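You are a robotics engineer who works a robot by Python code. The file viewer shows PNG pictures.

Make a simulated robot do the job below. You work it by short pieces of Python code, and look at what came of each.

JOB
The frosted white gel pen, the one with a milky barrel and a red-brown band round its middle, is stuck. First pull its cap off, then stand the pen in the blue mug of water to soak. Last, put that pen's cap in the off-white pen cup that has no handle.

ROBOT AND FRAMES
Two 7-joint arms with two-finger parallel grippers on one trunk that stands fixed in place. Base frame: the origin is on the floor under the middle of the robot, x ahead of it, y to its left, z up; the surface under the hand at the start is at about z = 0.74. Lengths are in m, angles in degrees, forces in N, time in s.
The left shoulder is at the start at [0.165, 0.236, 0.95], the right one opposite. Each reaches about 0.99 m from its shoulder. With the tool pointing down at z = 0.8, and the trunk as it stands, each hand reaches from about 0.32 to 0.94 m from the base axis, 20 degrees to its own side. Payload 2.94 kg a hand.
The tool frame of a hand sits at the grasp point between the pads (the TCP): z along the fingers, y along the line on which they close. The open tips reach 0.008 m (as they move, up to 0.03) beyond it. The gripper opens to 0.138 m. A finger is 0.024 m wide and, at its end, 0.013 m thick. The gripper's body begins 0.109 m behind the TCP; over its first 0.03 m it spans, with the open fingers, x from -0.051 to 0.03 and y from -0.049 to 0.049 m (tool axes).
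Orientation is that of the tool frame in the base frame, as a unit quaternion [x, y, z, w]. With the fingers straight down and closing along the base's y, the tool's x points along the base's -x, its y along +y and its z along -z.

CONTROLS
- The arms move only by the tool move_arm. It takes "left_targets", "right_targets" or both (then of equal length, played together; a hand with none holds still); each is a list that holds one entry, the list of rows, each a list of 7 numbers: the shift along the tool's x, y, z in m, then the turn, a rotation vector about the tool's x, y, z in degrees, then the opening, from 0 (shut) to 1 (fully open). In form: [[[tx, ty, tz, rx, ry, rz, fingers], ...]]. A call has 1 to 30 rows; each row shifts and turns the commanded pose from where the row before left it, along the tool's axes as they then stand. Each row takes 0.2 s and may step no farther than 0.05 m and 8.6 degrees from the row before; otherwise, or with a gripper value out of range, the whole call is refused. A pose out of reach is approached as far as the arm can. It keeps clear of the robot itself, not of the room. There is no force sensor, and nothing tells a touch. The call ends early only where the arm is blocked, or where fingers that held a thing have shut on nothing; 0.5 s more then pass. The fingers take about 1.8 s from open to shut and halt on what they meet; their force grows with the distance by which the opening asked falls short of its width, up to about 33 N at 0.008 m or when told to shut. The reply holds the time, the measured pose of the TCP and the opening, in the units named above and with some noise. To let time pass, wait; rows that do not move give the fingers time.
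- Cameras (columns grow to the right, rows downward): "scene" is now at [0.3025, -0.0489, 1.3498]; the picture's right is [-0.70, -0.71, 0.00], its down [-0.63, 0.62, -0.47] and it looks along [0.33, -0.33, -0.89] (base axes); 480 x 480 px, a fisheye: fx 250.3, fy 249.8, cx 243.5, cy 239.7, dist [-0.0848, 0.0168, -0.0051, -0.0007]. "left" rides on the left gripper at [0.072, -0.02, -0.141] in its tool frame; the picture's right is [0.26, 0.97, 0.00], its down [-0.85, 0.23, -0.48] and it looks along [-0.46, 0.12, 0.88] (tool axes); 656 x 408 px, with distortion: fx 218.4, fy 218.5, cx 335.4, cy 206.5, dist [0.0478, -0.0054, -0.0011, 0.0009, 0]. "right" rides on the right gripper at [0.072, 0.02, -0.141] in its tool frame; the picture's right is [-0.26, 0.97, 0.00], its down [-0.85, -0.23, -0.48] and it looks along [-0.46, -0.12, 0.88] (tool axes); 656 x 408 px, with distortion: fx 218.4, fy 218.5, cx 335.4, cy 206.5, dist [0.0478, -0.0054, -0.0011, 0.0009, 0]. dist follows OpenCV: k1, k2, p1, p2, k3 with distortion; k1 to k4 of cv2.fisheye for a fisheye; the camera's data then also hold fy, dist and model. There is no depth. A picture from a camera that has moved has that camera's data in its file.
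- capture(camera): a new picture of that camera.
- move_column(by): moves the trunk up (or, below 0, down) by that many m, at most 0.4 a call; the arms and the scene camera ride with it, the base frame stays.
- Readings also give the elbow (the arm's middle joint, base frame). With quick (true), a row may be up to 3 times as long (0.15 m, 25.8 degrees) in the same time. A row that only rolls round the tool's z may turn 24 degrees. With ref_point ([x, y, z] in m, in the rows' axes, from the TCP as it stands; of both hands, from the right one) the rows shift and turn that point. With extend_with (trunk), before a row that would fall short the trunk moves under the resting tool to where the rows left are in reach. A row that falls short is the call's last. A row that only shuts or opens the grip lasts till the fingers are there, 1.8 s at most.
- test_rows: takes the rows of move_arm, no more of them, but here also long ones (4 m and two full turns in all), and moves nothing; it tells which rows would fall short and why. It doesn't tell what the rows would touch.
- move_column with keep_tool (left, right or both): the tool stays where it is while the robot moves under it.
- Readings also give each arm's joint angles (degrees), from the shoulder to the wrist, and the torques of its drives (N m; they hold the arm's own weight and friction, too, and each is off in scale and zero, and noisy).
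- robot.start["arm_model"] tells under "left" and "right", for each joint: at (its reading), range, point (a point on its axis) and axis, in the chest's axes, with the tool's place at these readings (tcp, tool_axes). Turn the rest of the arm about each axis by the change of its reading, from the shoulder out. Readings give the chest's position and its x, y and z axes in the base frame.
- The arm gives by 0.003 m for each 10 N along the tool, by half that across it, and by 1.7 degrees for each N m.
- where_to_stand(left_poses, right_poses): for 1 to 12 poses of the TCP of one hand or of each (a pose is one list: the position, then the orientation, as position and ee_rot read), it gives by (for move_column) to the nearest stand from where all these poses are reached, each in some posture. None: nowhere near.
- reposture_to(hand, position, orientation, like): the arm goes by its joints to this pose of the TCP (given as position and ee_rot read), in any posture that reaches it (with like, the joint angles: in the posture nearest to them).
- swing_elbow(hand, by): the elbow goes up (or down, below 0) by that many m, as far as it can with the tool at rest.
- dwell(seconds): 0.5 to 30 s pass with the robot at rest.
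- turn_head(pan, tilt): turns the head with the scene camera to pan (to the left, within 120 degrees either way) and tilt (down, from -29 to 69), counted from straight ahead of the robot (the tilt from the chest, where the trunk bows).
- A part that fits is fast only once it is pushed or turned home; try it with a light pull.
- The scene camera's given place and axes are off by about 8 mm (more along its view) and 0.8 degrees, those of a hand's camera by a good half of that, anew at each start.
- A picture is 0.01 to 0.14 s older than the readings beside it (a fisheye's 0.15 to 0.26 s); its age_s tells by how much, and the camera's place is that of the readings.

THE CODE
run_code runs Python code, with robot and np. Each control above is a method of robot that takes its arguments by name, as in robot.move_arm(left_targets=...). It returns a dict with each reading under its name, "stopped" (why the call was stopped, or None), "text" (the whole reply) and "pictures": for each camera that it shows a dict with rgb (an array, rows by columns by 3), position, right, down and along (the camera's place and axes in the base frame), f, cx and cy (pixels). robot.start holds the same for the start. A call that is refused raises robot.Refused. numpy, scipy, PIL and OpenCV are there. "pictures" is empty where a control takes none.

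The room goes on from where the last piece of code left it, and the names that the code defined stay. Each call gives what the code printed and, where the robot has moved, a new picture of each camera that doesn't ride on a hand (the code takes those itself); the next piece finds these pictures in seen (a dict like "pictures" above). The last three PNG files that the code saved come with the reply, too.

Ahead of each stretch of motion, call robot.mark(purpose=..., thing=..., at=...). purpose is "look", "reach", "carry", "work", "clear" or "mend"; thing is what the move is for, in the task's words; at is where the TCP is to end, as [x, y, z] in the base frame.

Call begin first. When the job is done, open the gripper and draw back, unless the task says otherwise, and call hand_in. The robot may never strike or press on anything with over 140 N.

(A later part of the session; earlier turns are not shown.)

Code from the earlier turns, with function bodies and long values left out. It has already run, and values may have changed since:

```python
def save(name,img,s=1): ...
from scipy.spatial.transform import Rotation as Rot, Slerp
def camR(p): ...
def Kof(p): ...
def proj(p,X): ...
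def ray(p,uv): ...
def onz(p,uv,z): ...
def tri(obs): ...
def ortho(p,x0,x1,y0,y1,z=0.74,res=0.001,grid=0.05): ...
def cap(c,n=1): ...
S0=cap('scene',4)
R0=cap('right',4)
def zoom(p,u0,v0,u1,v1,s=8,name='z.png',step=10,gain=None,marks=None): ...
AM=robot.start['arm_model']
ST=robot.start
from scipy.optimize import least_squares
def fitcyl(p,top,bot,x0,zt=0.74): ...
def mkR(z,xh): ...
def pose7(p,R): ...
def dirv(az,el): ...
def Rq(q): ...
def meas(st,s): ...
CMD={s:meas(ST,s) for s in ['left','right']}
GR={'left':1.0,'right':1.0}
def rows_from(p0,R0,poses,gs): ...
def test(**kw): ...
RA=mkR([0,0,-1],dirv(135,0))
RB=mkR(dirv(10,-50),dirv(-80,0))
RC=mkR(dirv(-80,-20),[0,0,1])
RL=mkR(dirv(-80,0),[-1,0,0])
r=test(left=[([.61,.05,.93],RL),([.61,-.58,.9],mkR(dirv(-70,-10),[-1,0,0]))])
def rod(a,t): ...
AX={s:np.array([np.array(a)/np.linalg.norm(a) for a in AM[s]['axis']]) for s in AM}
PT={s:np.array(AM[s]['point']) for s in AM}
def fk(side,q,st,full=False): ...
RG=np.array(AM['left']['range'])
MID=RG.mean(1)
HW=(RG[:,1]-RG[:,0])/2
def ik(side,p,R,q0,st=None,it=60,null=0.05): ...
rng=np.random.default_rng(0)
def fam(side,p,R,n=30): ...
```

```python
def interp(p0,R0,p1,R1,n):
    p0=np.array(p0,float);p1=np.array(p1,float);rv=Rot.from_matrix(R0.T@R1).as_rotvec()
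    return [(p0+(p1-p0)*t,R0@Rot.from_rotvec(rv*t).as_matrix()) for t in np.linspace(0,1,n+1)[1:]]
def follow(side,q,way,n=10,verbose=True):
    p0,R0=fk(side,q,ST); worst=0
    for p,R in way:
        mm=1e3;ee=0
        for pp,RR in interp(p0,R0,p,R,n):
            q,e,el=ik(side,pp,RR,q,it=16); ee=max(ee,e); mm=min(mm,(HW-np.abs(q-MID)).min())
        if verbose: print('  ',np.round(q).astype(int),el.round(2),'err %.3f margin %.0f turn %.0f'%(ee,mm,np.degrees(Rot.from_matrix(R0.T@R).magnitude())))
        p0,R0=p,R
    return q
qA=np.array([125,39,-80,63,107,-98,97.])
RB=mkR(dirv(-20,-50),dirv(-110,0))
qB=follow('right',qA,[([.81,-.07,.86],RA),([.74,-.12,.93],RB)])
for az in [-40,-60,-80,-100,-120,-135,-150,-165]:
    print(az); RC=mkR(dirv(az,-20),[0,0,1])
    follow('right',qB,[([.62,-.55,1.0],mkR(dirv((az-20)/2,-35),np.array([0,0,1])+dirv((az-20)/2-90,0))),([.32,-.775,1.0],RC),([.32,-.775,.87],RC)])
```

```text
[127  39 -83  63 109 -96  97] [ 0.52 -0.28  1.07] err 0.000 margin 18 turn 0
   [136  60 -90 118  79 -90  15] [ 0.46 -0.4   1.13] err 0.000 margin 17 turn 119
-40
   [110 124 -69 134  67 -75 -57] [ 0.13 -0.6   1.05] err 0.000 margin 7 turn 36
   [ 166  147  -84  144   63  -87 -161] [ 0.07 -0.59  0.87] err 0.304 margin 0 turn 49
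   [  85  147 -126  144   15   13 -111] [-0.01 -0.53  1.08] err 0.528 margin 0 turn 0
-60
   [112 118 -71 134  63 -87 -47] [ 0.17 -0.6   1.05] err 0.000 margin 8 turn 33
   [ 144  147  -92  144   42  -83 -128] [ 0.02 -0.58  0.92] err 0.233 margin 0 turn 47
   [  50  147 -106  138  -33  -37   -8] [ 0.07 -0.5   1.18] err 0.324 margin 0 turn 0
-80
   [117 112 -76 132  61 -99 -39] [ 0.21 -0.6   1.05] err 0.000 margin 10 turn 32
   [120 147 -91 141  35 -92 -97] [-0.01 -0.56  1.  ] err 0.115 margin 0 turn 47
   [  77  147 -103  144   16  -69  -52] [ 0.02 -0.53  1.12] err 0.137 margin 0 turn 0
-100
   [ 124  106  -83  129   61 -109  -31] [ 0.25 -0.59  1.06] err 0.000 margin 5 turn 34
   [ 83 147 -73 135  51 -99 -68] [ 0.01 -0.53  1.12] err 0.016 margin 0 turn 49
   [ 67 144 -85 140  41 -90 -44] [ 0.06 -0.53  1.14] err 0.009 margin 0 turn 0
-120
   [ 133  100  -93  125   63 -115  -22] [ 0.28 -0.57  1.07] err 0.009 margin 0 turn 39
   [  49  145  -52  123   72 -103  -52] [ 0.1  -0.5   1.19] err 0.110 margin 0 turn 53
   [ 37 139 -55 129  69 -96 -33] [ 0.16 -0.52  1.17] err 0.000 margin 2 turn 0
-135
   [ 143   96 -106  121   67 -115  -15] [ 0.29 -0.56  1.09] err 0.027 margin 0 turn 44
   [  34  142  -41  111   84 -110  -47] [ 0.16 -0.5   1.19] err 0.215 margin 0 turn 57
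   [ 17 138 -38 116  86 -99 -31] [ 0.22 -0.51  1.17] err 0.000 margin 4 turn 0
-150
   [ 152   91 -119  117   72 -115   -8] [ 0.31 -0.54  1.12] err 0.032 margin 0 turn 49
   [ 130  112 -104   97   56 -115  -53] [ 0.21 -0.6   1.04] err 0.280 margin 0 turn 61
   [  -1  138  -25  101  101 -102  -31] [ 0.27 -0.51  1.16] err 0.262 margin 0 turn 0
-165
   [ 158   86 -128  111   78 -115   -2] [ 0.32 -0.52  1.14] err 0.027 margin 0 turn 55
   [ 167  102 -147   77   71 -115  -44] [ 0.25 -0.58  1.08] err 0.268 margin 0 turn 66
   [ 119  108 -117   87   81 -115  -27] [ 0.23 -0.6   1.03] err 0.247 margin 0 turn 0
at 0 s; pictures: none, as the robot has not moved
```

```python
q0=np.array(ST['right_joint angles']); q1,e,el=ik('right',[.80,-.06,.88],RA,[127,39,-83,63,109,-96,97]); print(q1,e,el)
for t in np.linspace(0,1,9):
    p,R,pts,_=fk('right',q0+(q1-q0)*t,ST,True); print(round(t,2),p.round(3),R[:,2].round(2),pts[3].round(2),pts[5].round(2))
print('lamp base',onz(S0,(290,124),0.76))
for z in [1.05,1.1,1.15]: print(z,onz(S0,(301,41),z),onz(S0,(228,33),z),onz(S0,(308,55),z),onz(S0,(236,42),z))
print('pen',onz(S0,(131,228.5),0.745),onz(S0,(140.3,192),0.745),onz(R0,(477,277.5),0.745))
for el in [-10,-20]:
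  for az in [-66,-72]:
    for back in [0.035,0.04,0.045,0.05,0.055]:
        z=dirv(az,el); p=np.array([.635,-.631,.875])-dirv(az,0)*back
        r=robot.where_to_stand(left_poses=[pose7(p,mkR(z,[0,0,1]))]); print(el,az,back,r['text'][:200])
```

```text
[128.912   38.871  -83.451   63.2644 110.9411 -97.4341  97.8896] 4.3032926560764335e-16 [ 0.5182 -0.2748  1.0811]
0.0 [ 0.356 -0.448  1.089] [-0.  0. -1.] [ 0.04 -0.49  1.18] [ 0.36 -0.45  1.35]
0.12 [ 0.416 -0.482  1.058] [ 0.06  0.21 -0.98] [ 0.09 -0.55  1.13] [ 0.4  -0.53  1.31]
0.25 [ 0.489 -0.489  1.018] [ 0.06  0.36 -0.93] [ 0.16 -0.58  1.08] [ 0.47 -0.58  1.26]
0.38 [ 0.568 -0.464  0.976] [ 0.02  0.46 -0.89] [ 0.24 -0.59  1.05] [ 0.56 -0.58  1.2 ]
0.5 [ 0.644 -0.408  0.938] [-0.04  0.49 -0.87] [ 0.33 -0.57  1.03] [ 0.65 -0.53  1.16]
0.62 [ 0.707 -0.329  0.909] [-0.1   0.45 -0.89] [ 0.4  -0.52  1.02] [ 0.73 -0.45  1.14]
0.75 [ 0.753 -0.239  0.888] [-0.13  0.35 -0.93] [ 0.47 -0.45  1.03] [ 0.79 -0.33  1.13]
0.88 [ 0.783 -0.147  0.878] [-0.11  0.19 -0.98] [ 0.5  -0.37  1.05] [ 0.81 -0.2   1.13]
1.0 [ 0.8  -0.06  0.88] [-0. -0. -1.] [ 0.52 -0.27  1.08] [ 0.8  -0.06  1.14]
lamp base [ 0.7688 -0.7807  0.76  ]
1.05 [ 1.0153 -1.1659  1.05  ] [ 1.373  -0.9936  1.05  ] [ 0.8312 -0.9424  1.05  ] [ 1.1554 -0.8481  1.05  ]
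1.1 [ 0.8964 -0.9796  1.1   ] [ 1.1944 -0.836   1.1   ] [ 0.743  -0.7934  1.1   ] [ 1.0131 -0.7148  1.1   ]
1.15 [ 0.7775 -0.7933  1.15  ] [ 1.0159 -0.6785  1.15  ] [ 0.6549 -0.6444  1.15  ] [ 0.8709 -0.5815  1.15  ]
pen [ 0.7988 -0.0551  0.745 ] [ 0.9014 -0.1544  0.745 ] [ 0.8796 -0.1532  0.745 ]
-10 -66 0.035 by: None
-10 -66 0.04 by: 0.0
-10 -66 0.045 by: 0.0
-10 -66 0.05 by: 0.0
-10 -66 0.055 by: 0.0
-10 -72 0.035 by: None
-10 -72 0.04 by: None
-10 -72 0.045 by: 0.0
-10 -72 0.05 by: 0.0
-10 -72 0.055 by: 0.0
-20 -66 0.035 by: None
-20 -66 0.04 by: None
-20 -66 0.045 by: None
-20 -66 0.05 by: 0.0
-20 -66 0.055 by: 0.0
-20 -72 0.035 by: None
-20 -72 0.04 by: None
-20 -72 0.045 by: None
-20 -72 0.05 by: None
-20 -72 0.055 by: 0.0
at 0 s; pictures: scene
```

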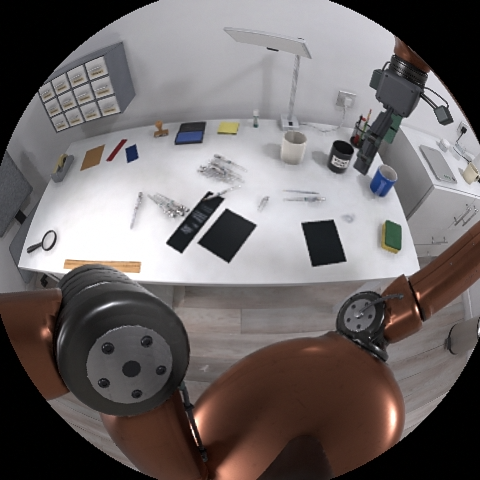

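```python
zoom(S0,210,15,330,135,9,'a.png')
```

```text
at 0 s; pictures: a.png
```

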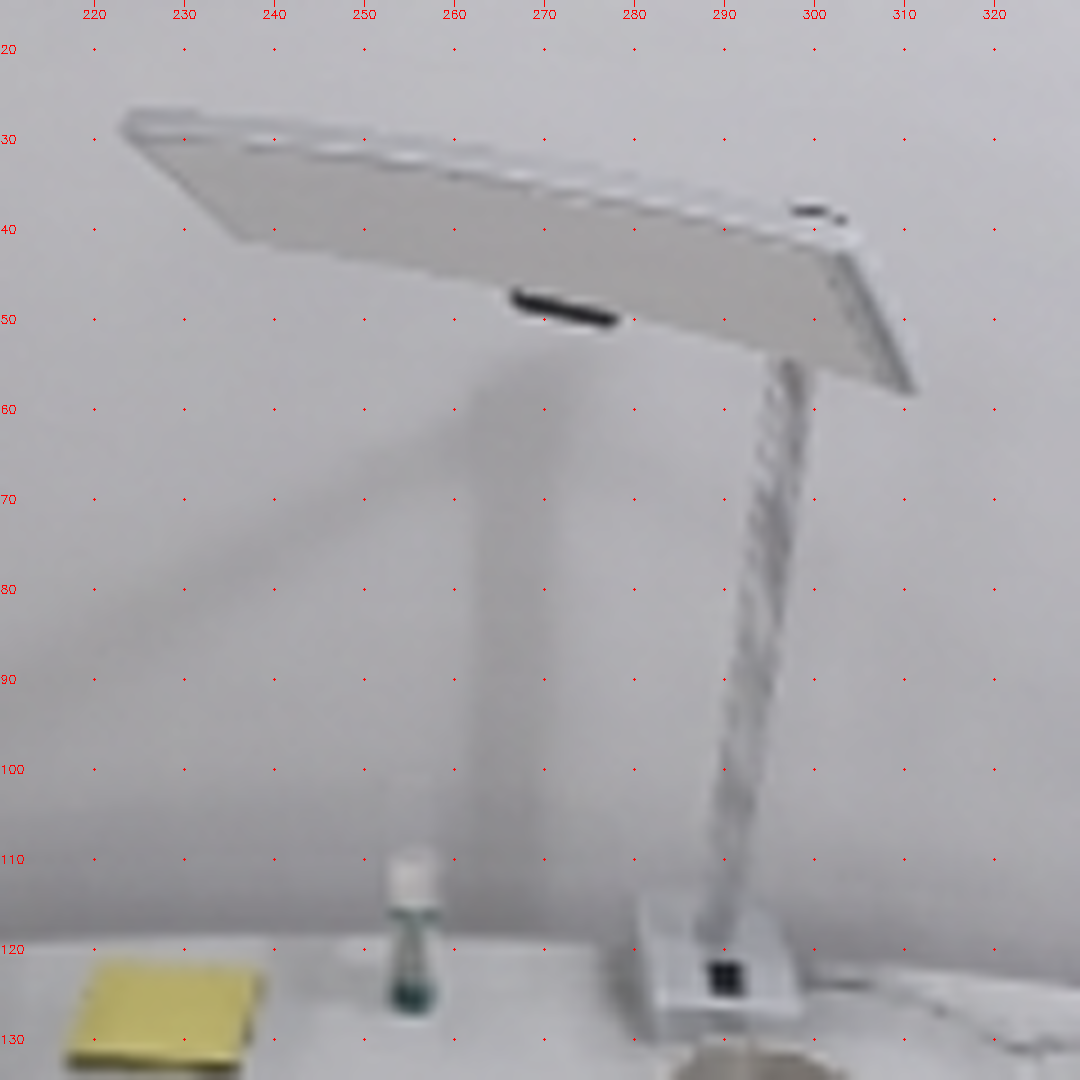

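```python
for z in [1.12,1.14,1.16,1.18]: print(z,onz(S0,(311,58),z).round(2),onz(S0,(236,41),z).round(2),onz(S0,(304,42),z+.04).round(2),onz(S0,(223,28),z+.04).round(2))
print('pole top',[onz(S0,(300,38),z).round(3) for z in (1.14,1.16,1.18)],onz(S0,(289.5,119),0.765))
def Rdown(az): return mkR([0,0,-1],dirv(az,0))
for via in [([.5,-.40,.93],[.66,-.27,.89]),([.45,-.38,.92],[.62,-.25,.88]),([.52,-.38,.97],[.68,-.26,.91]),([.42,-.40,.90],[.62,-.30,.87])]:
    print(via);test(right=[(via[0],Rdown(165)),(via[1],Rdown(150)),([.80,-.06,.88],RA),([.81,-.07,.772],RA)])
for tp in [[.55,-.15,.92],[.62,-.12,.9],[.68,-.08,.9]]:
    q1,e,el=ik('right',tp,Rdown(145),[140,50,-100,100,109,-96,97]); print(tp,q1.round(),e,el)
    for t in np.linspace(0,1,7):
        p,R,pts,_=fk('right',q0+(q1-q0)*t,ST,True); print('  ',round(t,2),p.round(3),R[:,2].round(2),pts[3].round(2),pts[5].round(2))
```

```text
1.12 [ 0.68 -0.71  1.12] [ 0.97 -0.67  1.12] [ 0.74 -0.75  1.16] [ 1.09 -0.72  1.16]
1.14 [ 0.65 -0.65  1.14] [ 0.91 -0.62  1.14] [ 0.69 -0.68  1.18] [ 1.01 -0.65  1.18]
1.16 [ 0.62 -0.6   1.16] [ 0.85 -0.57  1.16] [ 0.65 -0.61  1.2 ] [ 0.92 -0.58  1.2 ]
1.18 [ 0.58 -0.54  1.18] [ 0.8  -0.51  1.18] [ 0.6  -0.53  1.22] [ 0.84 -0.51  1.22]
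pole top [array([ 0.838, -0.879,  1.14 ]), array([ 0.787, -0.8  ,  1.16 ]), array([ 0.736, -0.721,  1.18 ])] [ 0.7904 -0.8047  0.765 ]
([0.5, -0.4, 0.93], [0.66, -0.27, 0.89])
right hand would fall short: row 3, 4 (row 3: joint 2 at its end (1 is at the shoulder); short by 0.215 m and 12.0 degrees; another posture of the arm reaches the last pose; with extend_with the robot looks for a place from which the rows are in reach)
([0.45, -0.38, 0.92], [0.62, -0.25, 0.88])
right hand would fall short: row 3, 4 (row 3: joint 2 at its end (1 is at the shoulder); short by 0.206 m and 12.0 degrees; another posture of the arm reaches the last pose; with extend_with the robot looks for a place from which the rows are in reach)
([0.52, -0.38, 0.97], [0.68, -0.26, 0.91])
right hand would fall short: row 3, 4 (row 3: joint 2 at its end (1 is at the shoulder); short by 0.225 m and 14.0 degrees; another posture of the arm reaches the last pose; with extend_with the robot looks for a place from which the rows are in reach)
([0.42, -0.4, 0.9], [0.62, -0.3, 0.87])
right hand would fall short: row 3, 4 (row 3: joint 2 at its end (1 is at the shoulder); short by 0.209 m and 11.0 degrees; another posture of the arm reaches the last pose; with extend_with the robot looks for a place from which the rows are in reach)
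[0.55, -0.15, 0.92] [135.  74. -75. 122. 126. -96. 115.] 1.8708710863671775e-16 [ 0.4026 -0.4719  1.1239]
   0.0 [ 0.356 -0.448  1.089] [-0.  0. -1.] [ 0.04 -0.49  1.18] [ 0.36 -0.45  1.35]
   0.17 [ 0.398 -0.459  1.038] [ 0.02  0.15 -0.99] [ 0.08 -0.55  1.13] [ 0.39 -0.5   1.29]
   0.33 [ 0.45  -0.435  0.994] [ 0.01  0.25 -0.97] [ 0.14 -0.58  1.08] [ 0.45 -0.5   1.24]
   0.5 [ 0.499 -0.379  0.962] [-0.03  0.28 -0.96] [ 0.21 -0.59  1.06] [ 0.51 -0.45  1.21]
   0.67 [ 0.534 -0.304  0.942] [-0.06  0.25 -0.97] [ 0.29 -0.57  1.06] [ 0.55 -0.37  1.19]
   0.83 [ 0.55  -0.223  0.93 ] [-0.06  0.15 -0.99] [ 0.36 -0.53  1.08] [ 0.57 -0.26  1.18]
   1.0 [ 0.55 -0.15  0.92] [ 0. -0. -1.] [ 0.4  -0.47  1.12] [ 0.55 -0.15  1.18]
[0.62, -0.12, 0.9] [133.  65. -80. 111. 120. -94. 110.] 2.578097572465492e-16 [ 0.4432 -0.4291  1.1174]
   0.0 [ 0.356 -0.448  1.089] [-0.  0. -1.] [ 0.04 -0.49  1.18] [ 0.36 -0.45  1.35]
   0.17 [ 0.409 -0.466  1.037] [ 0.03  0.17 -0.98] [ 0.09 -0.55  1.12] [ 0.4  -0.51  1.29]
   0.33 [ 0.475 -0.444  0.988] [ 0.01  0.29 -0.96] [ 0.16 -0.59  1.08] [ 0.47 -0.52  1.23]
   0.5 [ 0.538 -0.384  0.951] [-0.04  0.32 -0.95] [ 0.24 -0.59  1.05] [ 0.55 -0.47  1.19]
   0.67 [ 0.586 -0.3    0.928] [-0.08  0.28 -0.96] [ 0.33 -0.56  1.05] [ 0.61 -0.37  1.17]
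   0.83 [ 0.612 -0.206  0.912] [-0.07  0.17 -0.98] [ 0.4  -0.51  1.08] [ 0.63 -0.25  1.17]
   1.0 [ 0.62 -0.12  0.9 ] [-0. -0. -1.] [ 0.44 -0.43  1.12] [ 0.62 -0.12  1.16]
[0.68, -0.08, 0.9] [132.  55. -81.  96. 117. -95. 105.] 2.9269886608259347e-16 [ 0.4768 -0.3723  1.1146]
   0.0 [ 0.356 -0.448  1.089] [-0.  0. -1.] [ 0.04 -0.49  1.18] [ 0.36 -0.45  1.35]
   0.17 [ 0.42  -0.472  1.039] [ 0.04  0.21 -0.98] [ 0.1  -0.56  1.12] [ 0.41 -0.52  1.29]
   0.33 [ 0.498 -0.45   0.989] [ 0.02  0.34 -0.94] [ 0.18 -0.59  1.07] [ 0.49 -0.54  1.23]
   0.5 [ 0.575 -0.384  0.951] [-0.04  0.38 -0.92] [ 0.28 -0.58  1.04] [ 0.59 -0.48  1.19]
   0.67 [ 0.633 -0.288  0.926] [-0.1   0.33 -0.94] [ 0.37 -0.54  1.05] [ 0.66 -0.37  1.17]
   0.83 [ 0.667 -0.18   0.91 ] [-0.09  0.19 -0.98] [ 0.44 -0.47  1.07] [ 0.69 -0.23  1.16]
   1.0 [ 0.68 -0.08  0.9 ] [-0. -0. -1.] [ 0.48 -0.37  1.11] [ 0.68 -0.08  1.16]
at 0 s; pictures: scene
```

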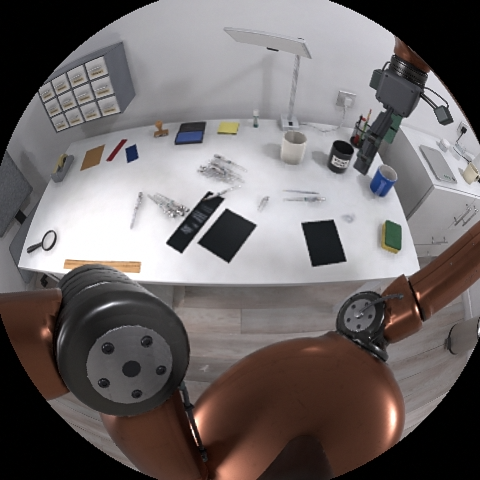

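```python
tp=np.array([.56,-.18,.92]); Rt=Rdown(150)
q1,e,el=ik('right',tp,Rt,[135,74,-75,122,126,-96,115]); print(q1.round(),e,el)
dm=min(np.linalg.norm(fk('right',q0+(q1-q0)*t,ST,True)[2][5]-[.65,-.62,1.19]) for t in np.linspace(0,1,30)); print(dm); assert dm>0.19
def upd(r):
    global ST
    ST=r; print(r['stopped']); print(r['text'])
robot.mark(purpose='reach',thing='frosted white gel pen',at=[0.80,-0.07,0.77])
r=robot.reposture_to(hand='right',position=tp.tolist(),orientation=pose7(tp,Rt)[3:],like=q1.tolist()); upd(r)
CMD['right']=(tp,Rt)
R1=cap('right',4); save('r.png',R1['rgb'],2)
```

```text
[134.  78. -75. 122. 125. -97. 106.] 3.493839174156555e-16 [ 0.3908 -0.4894  1.1149]
0.21709867282695863
None
clock: 3.3
left_position: [0.4838, 0.3167, 1.0827]
left_ee_rot: [0.001, 1.0, 0.001, 0.0]
left_gripper_width: 0.1379
left_joint angles: [158.9, -6.6, 81.7, 108.4, 38.4, 115.1, 93.5]
left_joint torques: [11.85, 7.06, -9.57, -5.44, 1.18, 0.05, -0.14]
left_elbow: [0.3763, 0.0223, 1.1681]
right_position: [0.56, -0.1809, 0.9206]
right_ee_rot: [0.259, 0.966, 0.0, -0.002]
right_gripper_width: 0.1379
right_joint angles: [131.2, 77.2, -71.7, 121.3, 125.1, -98.7, 107.0]
right_joint torques: [13.69, 2.17, 7.46, -5.91, -1.52, -0.03, 0.08]
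right_elbow: [0.3983, -0.4888, 1.1072]
trunk travel left (down, up): [-0.093, 0.641]
chest position: [0.1249, -0.0, 0.9228]
chest axes: [[0.9379, 0.0, -0.347], [0.0, 1.0, 0.0002], [0.347, -0.0002, 0.9379]]
head pan, tilt: [-44.8, 62.3]
at 3 s; pictures: scene, r.png
```

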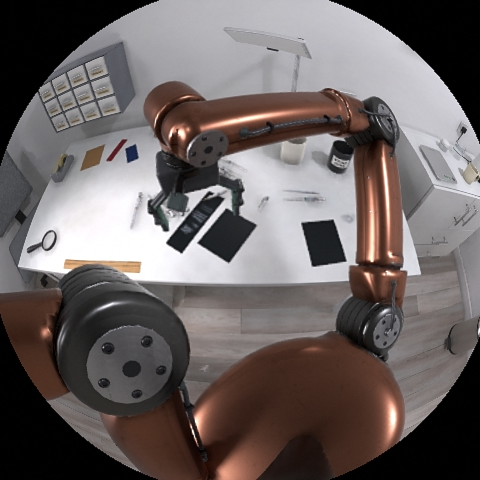

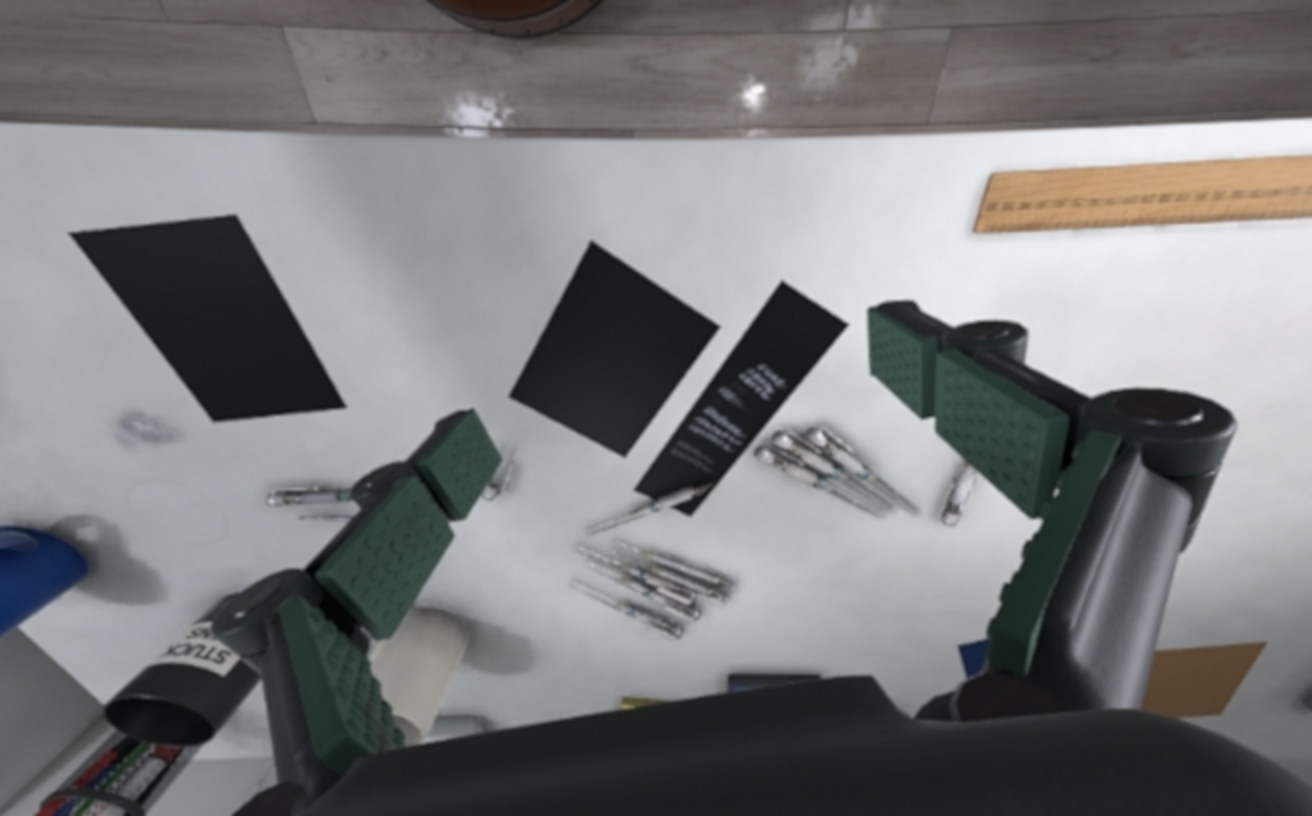

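```python
from scipy.interpolate import PchipInterpolator
from scipy.spatial.transform import RotationSpline
def plan(s,way,g=None,step=0.042,ang=7.6,n=None,ease=True,grange=(0,0.8)):
    ps=[CMD[s][0]]+[np.array(p,float) for p,_ in way]; Rs=Rot.from_matrix([CMD[s][1]]+[R for _,R in way])
    d=[max(np.linalg.norm(ps[i+1]-ps[i])/step,np.degrees((Rs[i].inv()*Rs[i+1]).magnitude())/ang,1e-3) for i in range(len(way))]
    T=np.r_[0,np.cumsum(d)]
    fp=PchipInterpolator(T,np.array(ps)); fr=RotationSpline(T,Rs) if len(way)>1 else Slerp(T,Rs)
    N=n or max(1,int(np.ceil(T[-1]+(0.9 if ease else 0))))
    while True:
        w=np.ones(N)
        if ease and N>=3: w[0]=0.6;w[-1]=0.5
        ts=np.minimum(np.cumsum(w)/w.sum()*T[-1],T[-1])
        poses=[(fp(t),fr(t).as_matrix()) for t in ts]
        g1=GR[s] if g is None else g
        gs=[GR[s]+(g1-GR[s])*np.clip(((i+1)/N-grange[0])/(grange[1]-grange[0]),0,1) for i in range(N)]
        rows=rows_from(*CMD[s],poses,gs); a=np.array(rows)
        if np.linalg.norm(a[:,:3],axis=1).max()<0.0495 and np.linalg.norm(a[:,3:6],axis=1).max()<8.5: return rows,poses
        N+=1
def go(plans,dry=False,**kw):
    a={s+'_targets':[p[0]] for s,p in plans.items()}
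    t=robot.test_rows(**a); print('test:',{s:len(p[0]) for s,p in plans.items()},t['text'])
    if dry or 'would fall short' in t['text']: return None
    r=robot.move_arm(**a,**kw); upd(r)
    for s,p in plans.items():
        CMD[s]=p[1][-1]; GR[s]=p[0][-1][6]
        m=meas(r,s); print(s,'err',m[0]-CMD[s][0],np.degrees(Rot.from_matrix(m[1]@CMD[s][1].T).as_rotvec()))
    return r
CMD['right']=(tp,Rt)
robot.mark(purpose='reach',thing='frosted white gel pen',at=[0.80,-0.07,0.77])
r=go({'right':plan('right',[([.72,-.11,.875],Rdown(140)),([.803,-.072,.825],RA)],g=0.30)})
if r:
    R2=cap('right',4); save('r.png',R2['rgb'],2); save('o.png',ortho(R2,0.72,0.95,-0.25,0.02,z=0.745,res=0.00025,grid=0.02))
```

```text
test: {'right': 8} every row is in reach
None
clock: 5.5
left_position: [0.484, 0.3166, 1.0828]
left_ee_rot: [0.001, 1.0, 0.001, 0.0]
left_gripper_width: 0.1379
left_joint angles: [158.7, -6.7, 81.8, 108.5, 38.5, 115.1, 93.6]
left_joint torques: [12.87, 7.63, -9.1, -6.02, 1.19, 0.11, 0.01]
left_elbow: [0.3772, 0.0204, 1.1718]
right_position: [0.802, -0.0696, 0.8222]
right_ee_rot: [0.382, 0.924, -0.003, -0.002]
right_gripper_width: 0.0413
right_joint angles: [122.4, 40.6, -80.6, 68.9, 106.0, -95.0, 100.1]
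right_joint torques: [23.56, 6.77, 7.13, -2.85, -1.48, -0.07, 0.09]
right_elbow: [0.5283, -0.2924, 1.0445]
right joints allow a turn about the tool's z of: [70.0, -270.0]
trunk travel left (down, up): [-0.093, 0.641]
chest position: [0.1244, 0.0002, 0.923]
chest axes: [[0.9383, -0.0001, -0.3458], [0.0001, 1.0, 0.0001], [0.3458, -0.0001, 0.9383]]
head pan, tilt: [-44.8, 62.3]
right err [-0.001   0.0024 -0.0028] [-0.2299  0.3433  0.0776]
at 5 s; pictures: scene, r.png, o.png
```

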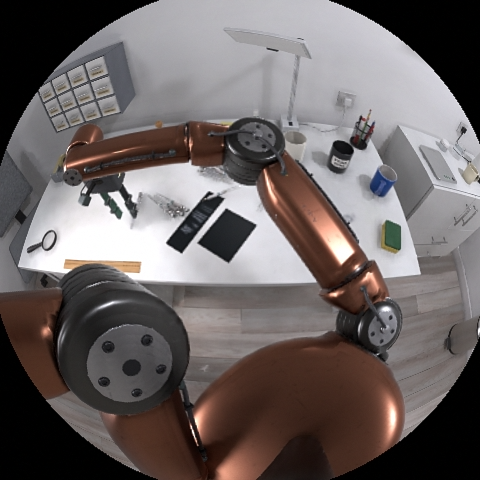

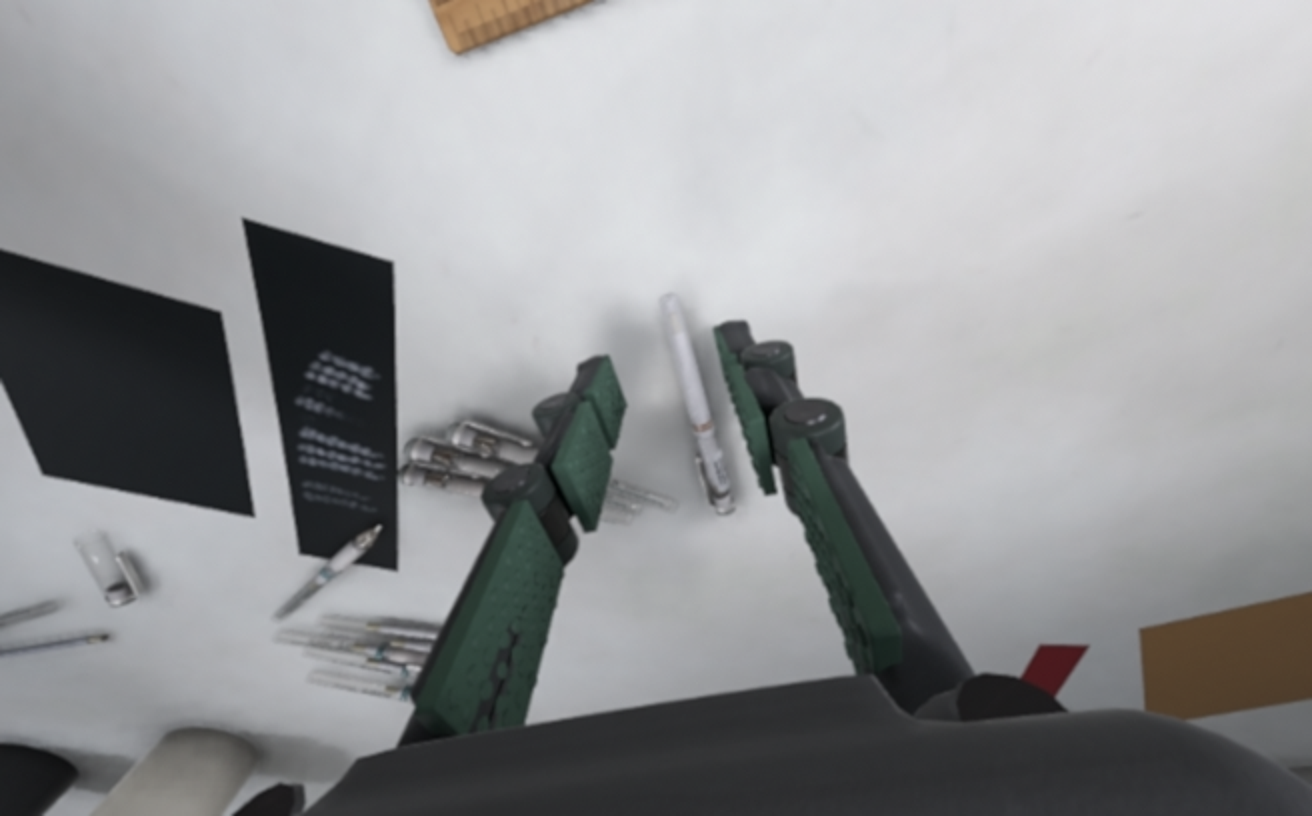

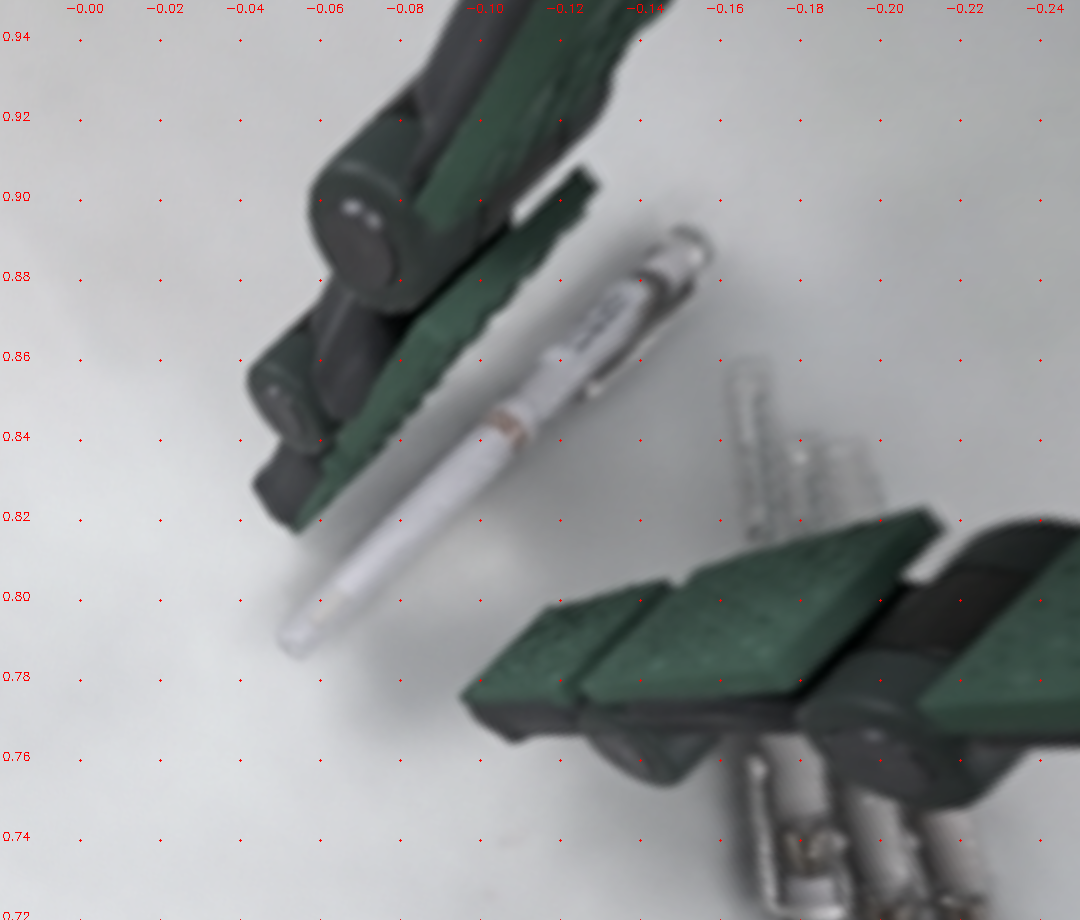

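```python
rr=[robot.capture(camera='right') for _ in range(3)]
for r_ in rr: print(r_['text'][:60], r_.get('right_position'), r_.get('right_ee_rot'), r_['pictures']['right']['position'])
print(R2['position'])
S2=cap('scene',4)
zoom(R2,265,135,425,275,7,'a.png')
zoom(R1,195,140,485,275,5,'b.png')
zoom(S2,70,160,170,245,10,'c.png')
```

```text
taken None None [ 0.7653 -0.0048  0.9653]
taken None None [ 0.7653 -0.0048  0.9653]
taken None None [ 0.7653 -0.0048  0.9653]
[ 0.7653 -0.0048  0.9653]
at 5 s; pictures: a.png, b.png, c.png
```

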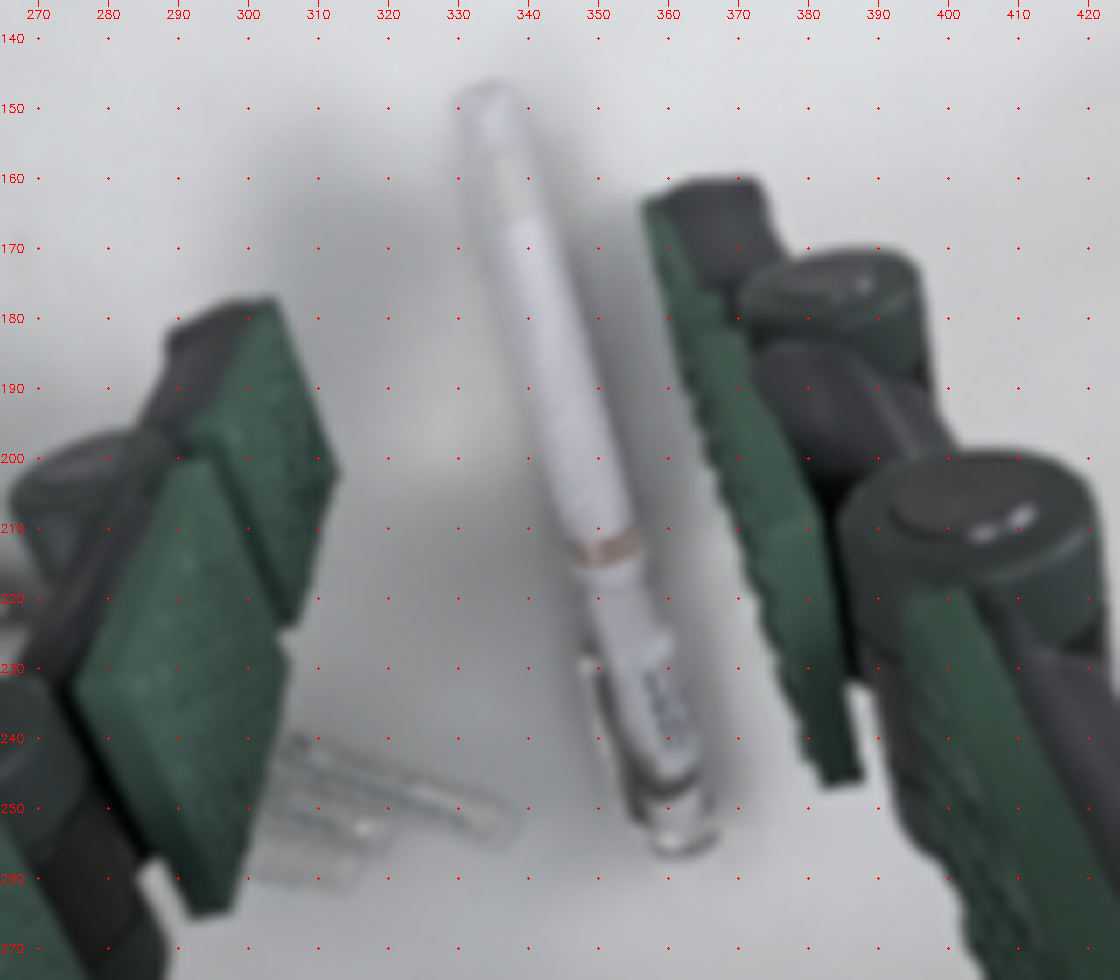

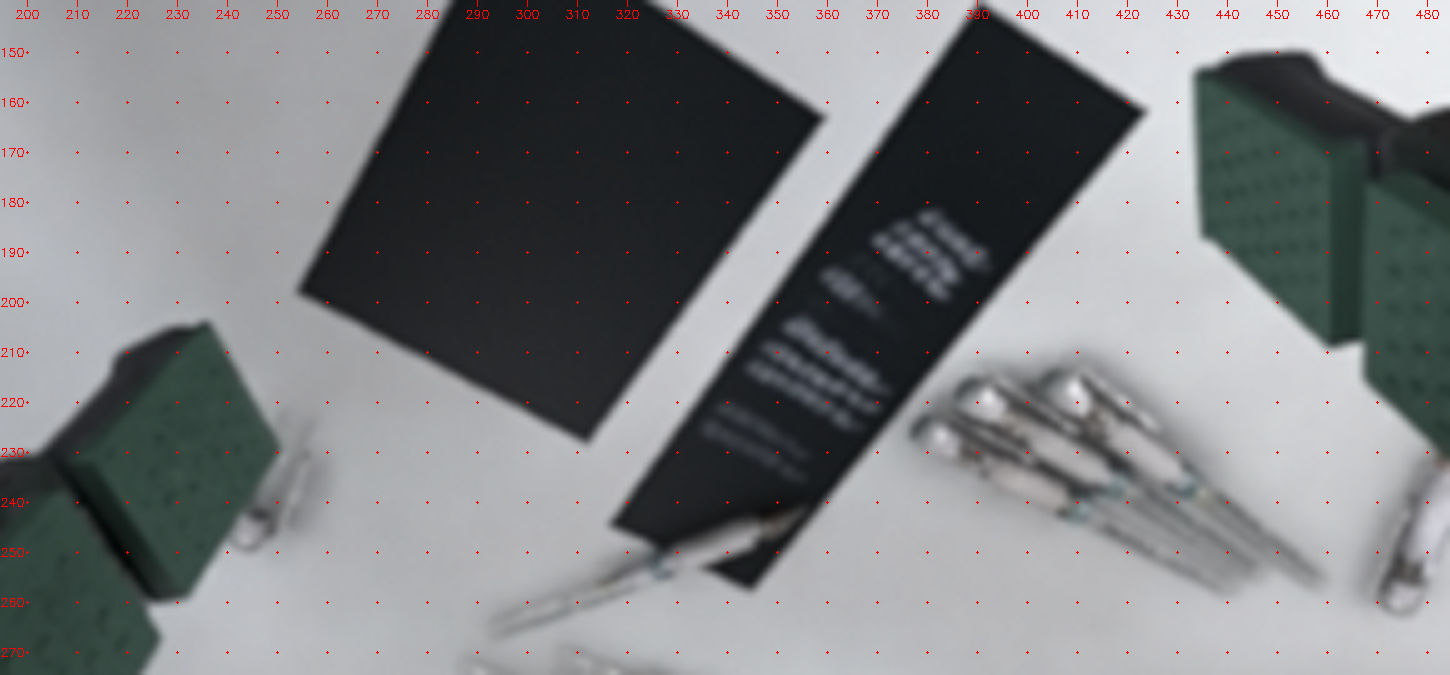

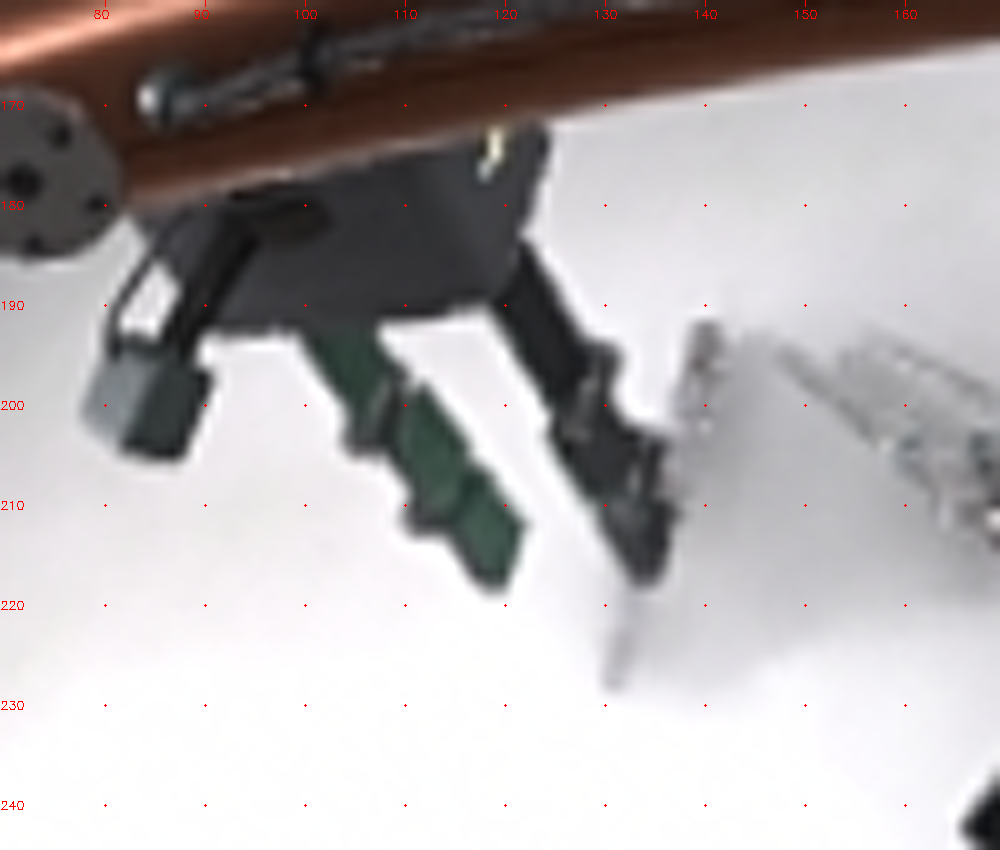

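```python
from scipy.ndimage import map_coordinates
def mount_from(p,pos,q): R=Rq(q); return R.T@(p['position']-np.array(pos)),R.T@camR(p)
ms=[mount_from(R0,[0.3556,-0.4484,1.0875],[0,1,0,0]),mount_from(R1,[0.56,-0.1809,0.9206],[0.259,0.966,0,-0.002]),mount_from(R2,ST['right_position'],ST['right_ee_rot'])]
for m in ms: print(m[0],m[1].T.ravel())
MN={'right':(np.array([0.0722,0.0197,-0.1413]),Rot.from_matrix([m[1] for m in ms]).mean().as_matrix())}
Fm=np.diag([1,-1,1.]); MN['left']=(Fm@MN['right'][0],Fm@MN['right'][1]@np.diag([-1,1,1.]))
def corr(p,v):
    q=dict(p); R=camR(p); q['position']=p['position']+R@v[:3]; R=R@Rot.from_rotvec(v[3:6]).as_matrix()
    q['right'],q['down'],q['along']=R.T; return q
def toolcam(s,p,v):
    q=dict(p); q['position']=MN[s][0]; q['right'],q['down'],q['along']=MN[s][1].T; return corr(q,v)
def edgepts(p,a,b,t0=0.12,t1=0.88,n=8):
    g=p['rgb'].astype(float).mean(2); a=np.array(a,float);b=np.array(b,float); d=(b-a)/np.linalg.norm(b-a); nn=np.array([-d[1],d[0]]); out=[]
    for t in np.linspace(t0,t1,n):
        c=a+(b-a)*t
        for _ in range(2):
            s=np.linspace(-3.5,3.5,71); pr=np.mean([map_coordinates(g,[c[1]+s*nn[1]+k*d[1],c[0]+s*nn[0]+k*d[0]],order=1) for k in (-1,0,1)],0)
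            mid=(pr[:5].mean()+pr[-5:].mean())/2; i=np.argmin(np.abs(pr-mid)); c=c+s[i]*nn
        out.append(c)
    return np.array(out)
# cards: corner lists as seen in R1
cards={'c1':[(35,116),(118,107),(173,203),(106,210.5)],'c2':[(295.5,120),(359.5,162.8),(312,228),(254,198)],'st':[(391,140),(424,161.7),(345,258),(316.5,244.5)]}
W={k:np.array([onz(R1,u,0.74) for u in v]) for k,v in cards.items()}
views={'R0':R0,'R1':R1,'R2':R2}
for n,p in views.items():
    for k in W: print(n,k,proj(p,W[k]).round(1).tolist())
```

```text
[ 0.0724  0.0196 -0.142 ] [-0.2624  0.9649 -0.0014 -0.8486 -0.2314 -0.4756 -0.4593 -0.1236  0.8796]
[ 0.072   0.0221 -0.1393] [-0.2604  0.9655  0.0005 -0.8485 -0.2286 -0.4772 -0.4607 -0.1247  0.8788]
[ 0.0719  0.019  -0.1431] [-0.262   0.9651  0.0007 -0.8497 -0.2303 -0.4742 -0.4574 -0.1249  0.8804]
R0 c1 [[331.4, 73.6], [382.0, 98.8], [352.5, 163.1], [307.0, 144.4]]
R0 c2 [[461.7, 159.3], [471.0, 197.9], [414.6, 219.8], [400.6, 185.9]]
R0 st [[494.7, 195.2], [499.5, 214.3], [415.5, 246.7], [407.7, 230.7]]
R1 c1 [[35.0, 116.0], [118.0, 107.0], [173.0, 203.0], [106.0, 210.5]]
R1 c2 [[295.5, 120.0], [359.5, 162.8], [312.0, 228.0], [254.0, 198.0]]
R1 st [[391.0, 140.0], [424.0, 161.7], [345.0, 258.0], [316.5, 244.5]]
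R2 c1 [[-10000.0, -10000.0], [-213.0, 163.4], [-54.0, 263.7], [-108.2, 287.6]]
R2 c2 [[-21.3, 114.9], [116.9, 154.5], [131.0, 256.3], [28.1, 235.8]]
R2 st [[130.9, 108.5], [202.5, 129.5], [201.7, 283.5], [153.7, 275.0]]
at 5 s; pictures: none, as the robot has not moved
```

```python
obsC={'R0':{'c1':([(332,73.5),(382,98.5),(352.3,162.3),(307.5,143.6)],[(0,.1,.9),(1,.1,.9),(2,.1,.9),(3,.1,.9)]),
            'c2':([(461.7,158.8),(470.5,197),(414.5,218.3),(400.8,185)],[(1,.4,.9),(2,.15,.85),(3,.08,.42)])},
      'R1':{'c1':(cards['c1'],[(i,.1,.9) for i in range(4)]),'c2':(cards['c2'],[(i,.1,.9) for i in range(4)]),'st':(cards['st'],[(0,.15,.85),(1,.1,.7),(3,.1,.9)])},
      'R2':{'c2':([(-30,116),(110,155.3),(127.3,258.3),(21,237)],[(0,.3,.9),(1,.1,.9),(2,.1,.9),(3,.05,.3)]),'st':([(121,108.5),(197,130.5),(199,285.3),(149.5,277)],[(0,.1,.9),(1,.1,.55),(3,.1,.9),(2,.6,.85)])}}
E=[]
for n in obsC:
    for k,(cs,es) in obsC[n].items():
        for i,t0,t1 in es: E.append((n,k,i,edgepts(views[n],cs[i],cs[(i+1)%4],t0,t1,6)))
def rays_c(p,uvs): return np.array([camR(p).T@ray(p,u) for u in uvs])
E=[(n,k,i,uv,rays_c(views[n],uv)) for n,k,i,uv in E]
fing=[(0,+1,-.06895,(236,203.7)),(0,-1,-.06895,(250.7,229.3)),(0,+1,.06895,(433.2,153.8)),(0,-1,.06895,(434.8,186.8)),(1,+1,-.02065,(303.7,177)),(1,-1,-.02065,(313,202.3)),(1,+1,.02065,(356,163))]
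ks=list(W);vn=list(views)
def res(v):
    mo=v[:6];zt=v[6];tz=v[7:9];hw=v[9];bias=v[10];C=v[11:35].reshape(3,4,2);dv=v[35:].reshape(-1,6)
    o=[mo[:3]/0.005,mo[3:]/0.008,[(tz[0]-0.008)/0.0005,(hw-0.012)/0.001,bias/0.5],(dv[:,:3]/0.0005).ravel(),(dv[:,3:]/0.0015).ravel()]
    for n,k,i,uv,rc in E:
        p=corr(corr(views[n],mo),dv[vn.index(n)]); d=rc@camR(p).T; L=(zt-p['position'][2])/d[:,2]; X=p['position'][:2]+d[:,:2]*L[:,None]
        c=C[ks.index(k)];a,b=c[i],c[(i+1)%4];t=(b-a)/np.linalg.norm(b-a);nn=np.array([-t[1],t[0]]);nn*=np.sign(nn@(a-c.mean(0)))
        o.append((((X-a)@nn)/(L/218)-bias)/0.5)
    tc=toolcam('right',R2,mo)
    for j,sx,y,uv in fing: o.append((proj(tc,[sx*hw,y,tz[j]])[0]-uv)/0.5)
    return np.concatenate(o)
v0=np.r_[np.zeros(6),0.74,0.008,0.028,0.012,0,np.concatenate([W[k][:,:2].ravel() for k in ks]),np.zeros(18)]
sol=least_squares(res,v0,x_scale='jac');v=sol.x;sd=np.sqrt(np.diag(np.linalg.pinv(sol.jac.T@sol.jac)))
print('mount',v[:6],sd[:6]);print('table,tz,hw,bias',v[6:11],sd[6:11]);print('rms',np.sqrt(np.mean(sol.fun**2)),sol.fun[-14:]*.5,v[35:])
MO={'right':v[:6]};ZT=v[6];CARD=v[11:35].reshape(3,4,2)
print([np.linalg.norm(c-np.roll(c,1,0),axis=1) for c in CARD])
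c2=corr(R2,MO['right']);c1=corr(R1,MO['right']);c0=corr(R0,MO['right'])
for nm,u in [('tail',(333.7,147.3)),('mid',(342,180)),('band',(351,213.5)),('capend',(362.5,255))]: print(nm,onz(c2,u,ZT+0.005))
print(tri([(c2,(362.3,253.5)),(c1,(474.5,259))]))
print('mug',fitcyl(c0,[(129.5,153),(146,139.8),(165,146),(180,168),(166,182.3),(146,176)],[(182,131),(195,136.5),(205,153)],[.33,-.78,.84,.04],ZT))
print('cup',fitcyl(c0,[(275.5,270),(291,258.7),(309.5,271),(294,283.5)],[(297,234.5),(288,237),(308,238.3)],[.63,-.63,.84,.04],ZT))
```

```text
mount [ 0.0012  0.0008  0.0122 -0.012   0.0014 -0.0004] [0.0003 0.0005 0.0006 0.0029 0.0016 0.0017]
table,tz,hw,bias [ 0.7377  0.0079  0.0287  0.0117 -0.2784] [0.001  0.0005 0.0009 0.0002 0.2992]
rms 0.3858192809922444 [ 0.1082  0.0229 -0.0007  0.3191 -0.0474 -0.066  -0.0498 -0.3591  0.1131
 -0.2567  0.1346  0.1382 -0.1667  0.2241] [ 0.0002  0.0002  0.     -0.0008  0.0007  0.0001 -0.0004  0.0001 -0.0001
  0.     -0.0017  0.0003  0.0002 -0.0002  0.0002  0.0004  0.0009  0.0002]
[array([0.14  , 0.1083, 0.1401, 0.108 ]), array([0.1399, 0.1079, 0.1399, 0.1079]), array([0.2217, 0.0622, 0.194 , 0.0676])]
tail [ 0.793  -0.0571  0.7427]
mid [ 0.8172 -0.0819  0.7427]
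band [ 0.8468 -0.1117  0.7427]
capend [ 0.8915 -0.1561  0.7427]
(array([ 0.8865, -0.1502,  0.7466]), [0.0014098665411789249, 0.0014098665411787276])
mug (array([ 0.3276, -0.7711,  0.8296,  0.0391]), np.float64(0.001083688957394538))
cup (array([ 0.6424, -0.6309,  0.8339,  0.0406]), np.float64(0.0009669324342180385))
at 5 s; pictures: none, as the robot has not moved
```

```python
G=np.array([0.8064,-0.0706,0.7685])
robot.mark(purpose='reach',thing='frosted white gel pen',at=G.tolist())
r=go({'right':plan('right',[(G,RA)],g=0.18,n=4)})
R3=cap('right',4); c3=corr(R3,MO['right'])
def tool_from_cam(s,p):
    R=camR(p)@MN[s][1].T; return p['position']-R@MN[s][0],R
print(tool_from_cam('right',R3)[0])
zoom(R3,285,105,425,335,4.5 and 5,'a.png',marks=proj(c3,[[0.793,-0.0571,0.7427],[0.8468,-0.1117,0.7427],[0.8915,-0.1561,0.7427]]))
```

```text
test: {'right': 4} every row is in reach
None
clock: 6.7
left_position: [0.4834, 0.3166, 1.0831]
left_ee_rot: [0.001, 1.0, 0.0, 0.0]
left_gripper_width: 0.1379
left_joint angles: [158.8, -6.6, 81.7, 108.4, 38.4, 115.2, 93.5]
left_joint torques: [12.45, 6.64, -9.51, -5.6, 1.25, -0.07, -0.06]
left_elbow: [0.3772, 0.0204, 1.1718]
right_position: [0.8079, -0.0699, 0.7698]
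right_ee_rot: [0.382, 0.924, -0.001, 0.0]
right_gripper_width: 0.0256
right_joint angles: [118.9, 40.5, -82.9, 71.0, 104.1, -89.7, 100.7]
right_joint torques: [21.61, 5.32, 6.97, -1.84, -1.2, 0.21, 0.06]
right_elbow: [0.5333, -0.3022, 1.0212]
right joints allow a turn about the tool's z of: [70.0, -270.0]
trunk travel left (down, up): [-0.093, 0.641]
chest position: [0.1243, 0.0001, 0.9225]
chest axes: [[0.9382, 0.0, -0.3461], [0.0001, 1.0, 0.0001], [0.3461, -0.0001, 0.9382]]
head pan, tilt: [-44.8, 62.3]
right err [0.0015 0.0007 0.0013] [-0.1059  0.0439  0.0776]
[ 0.8065 -0.0692  0.7689]
at 7 s; pictures: scene, a.png
```

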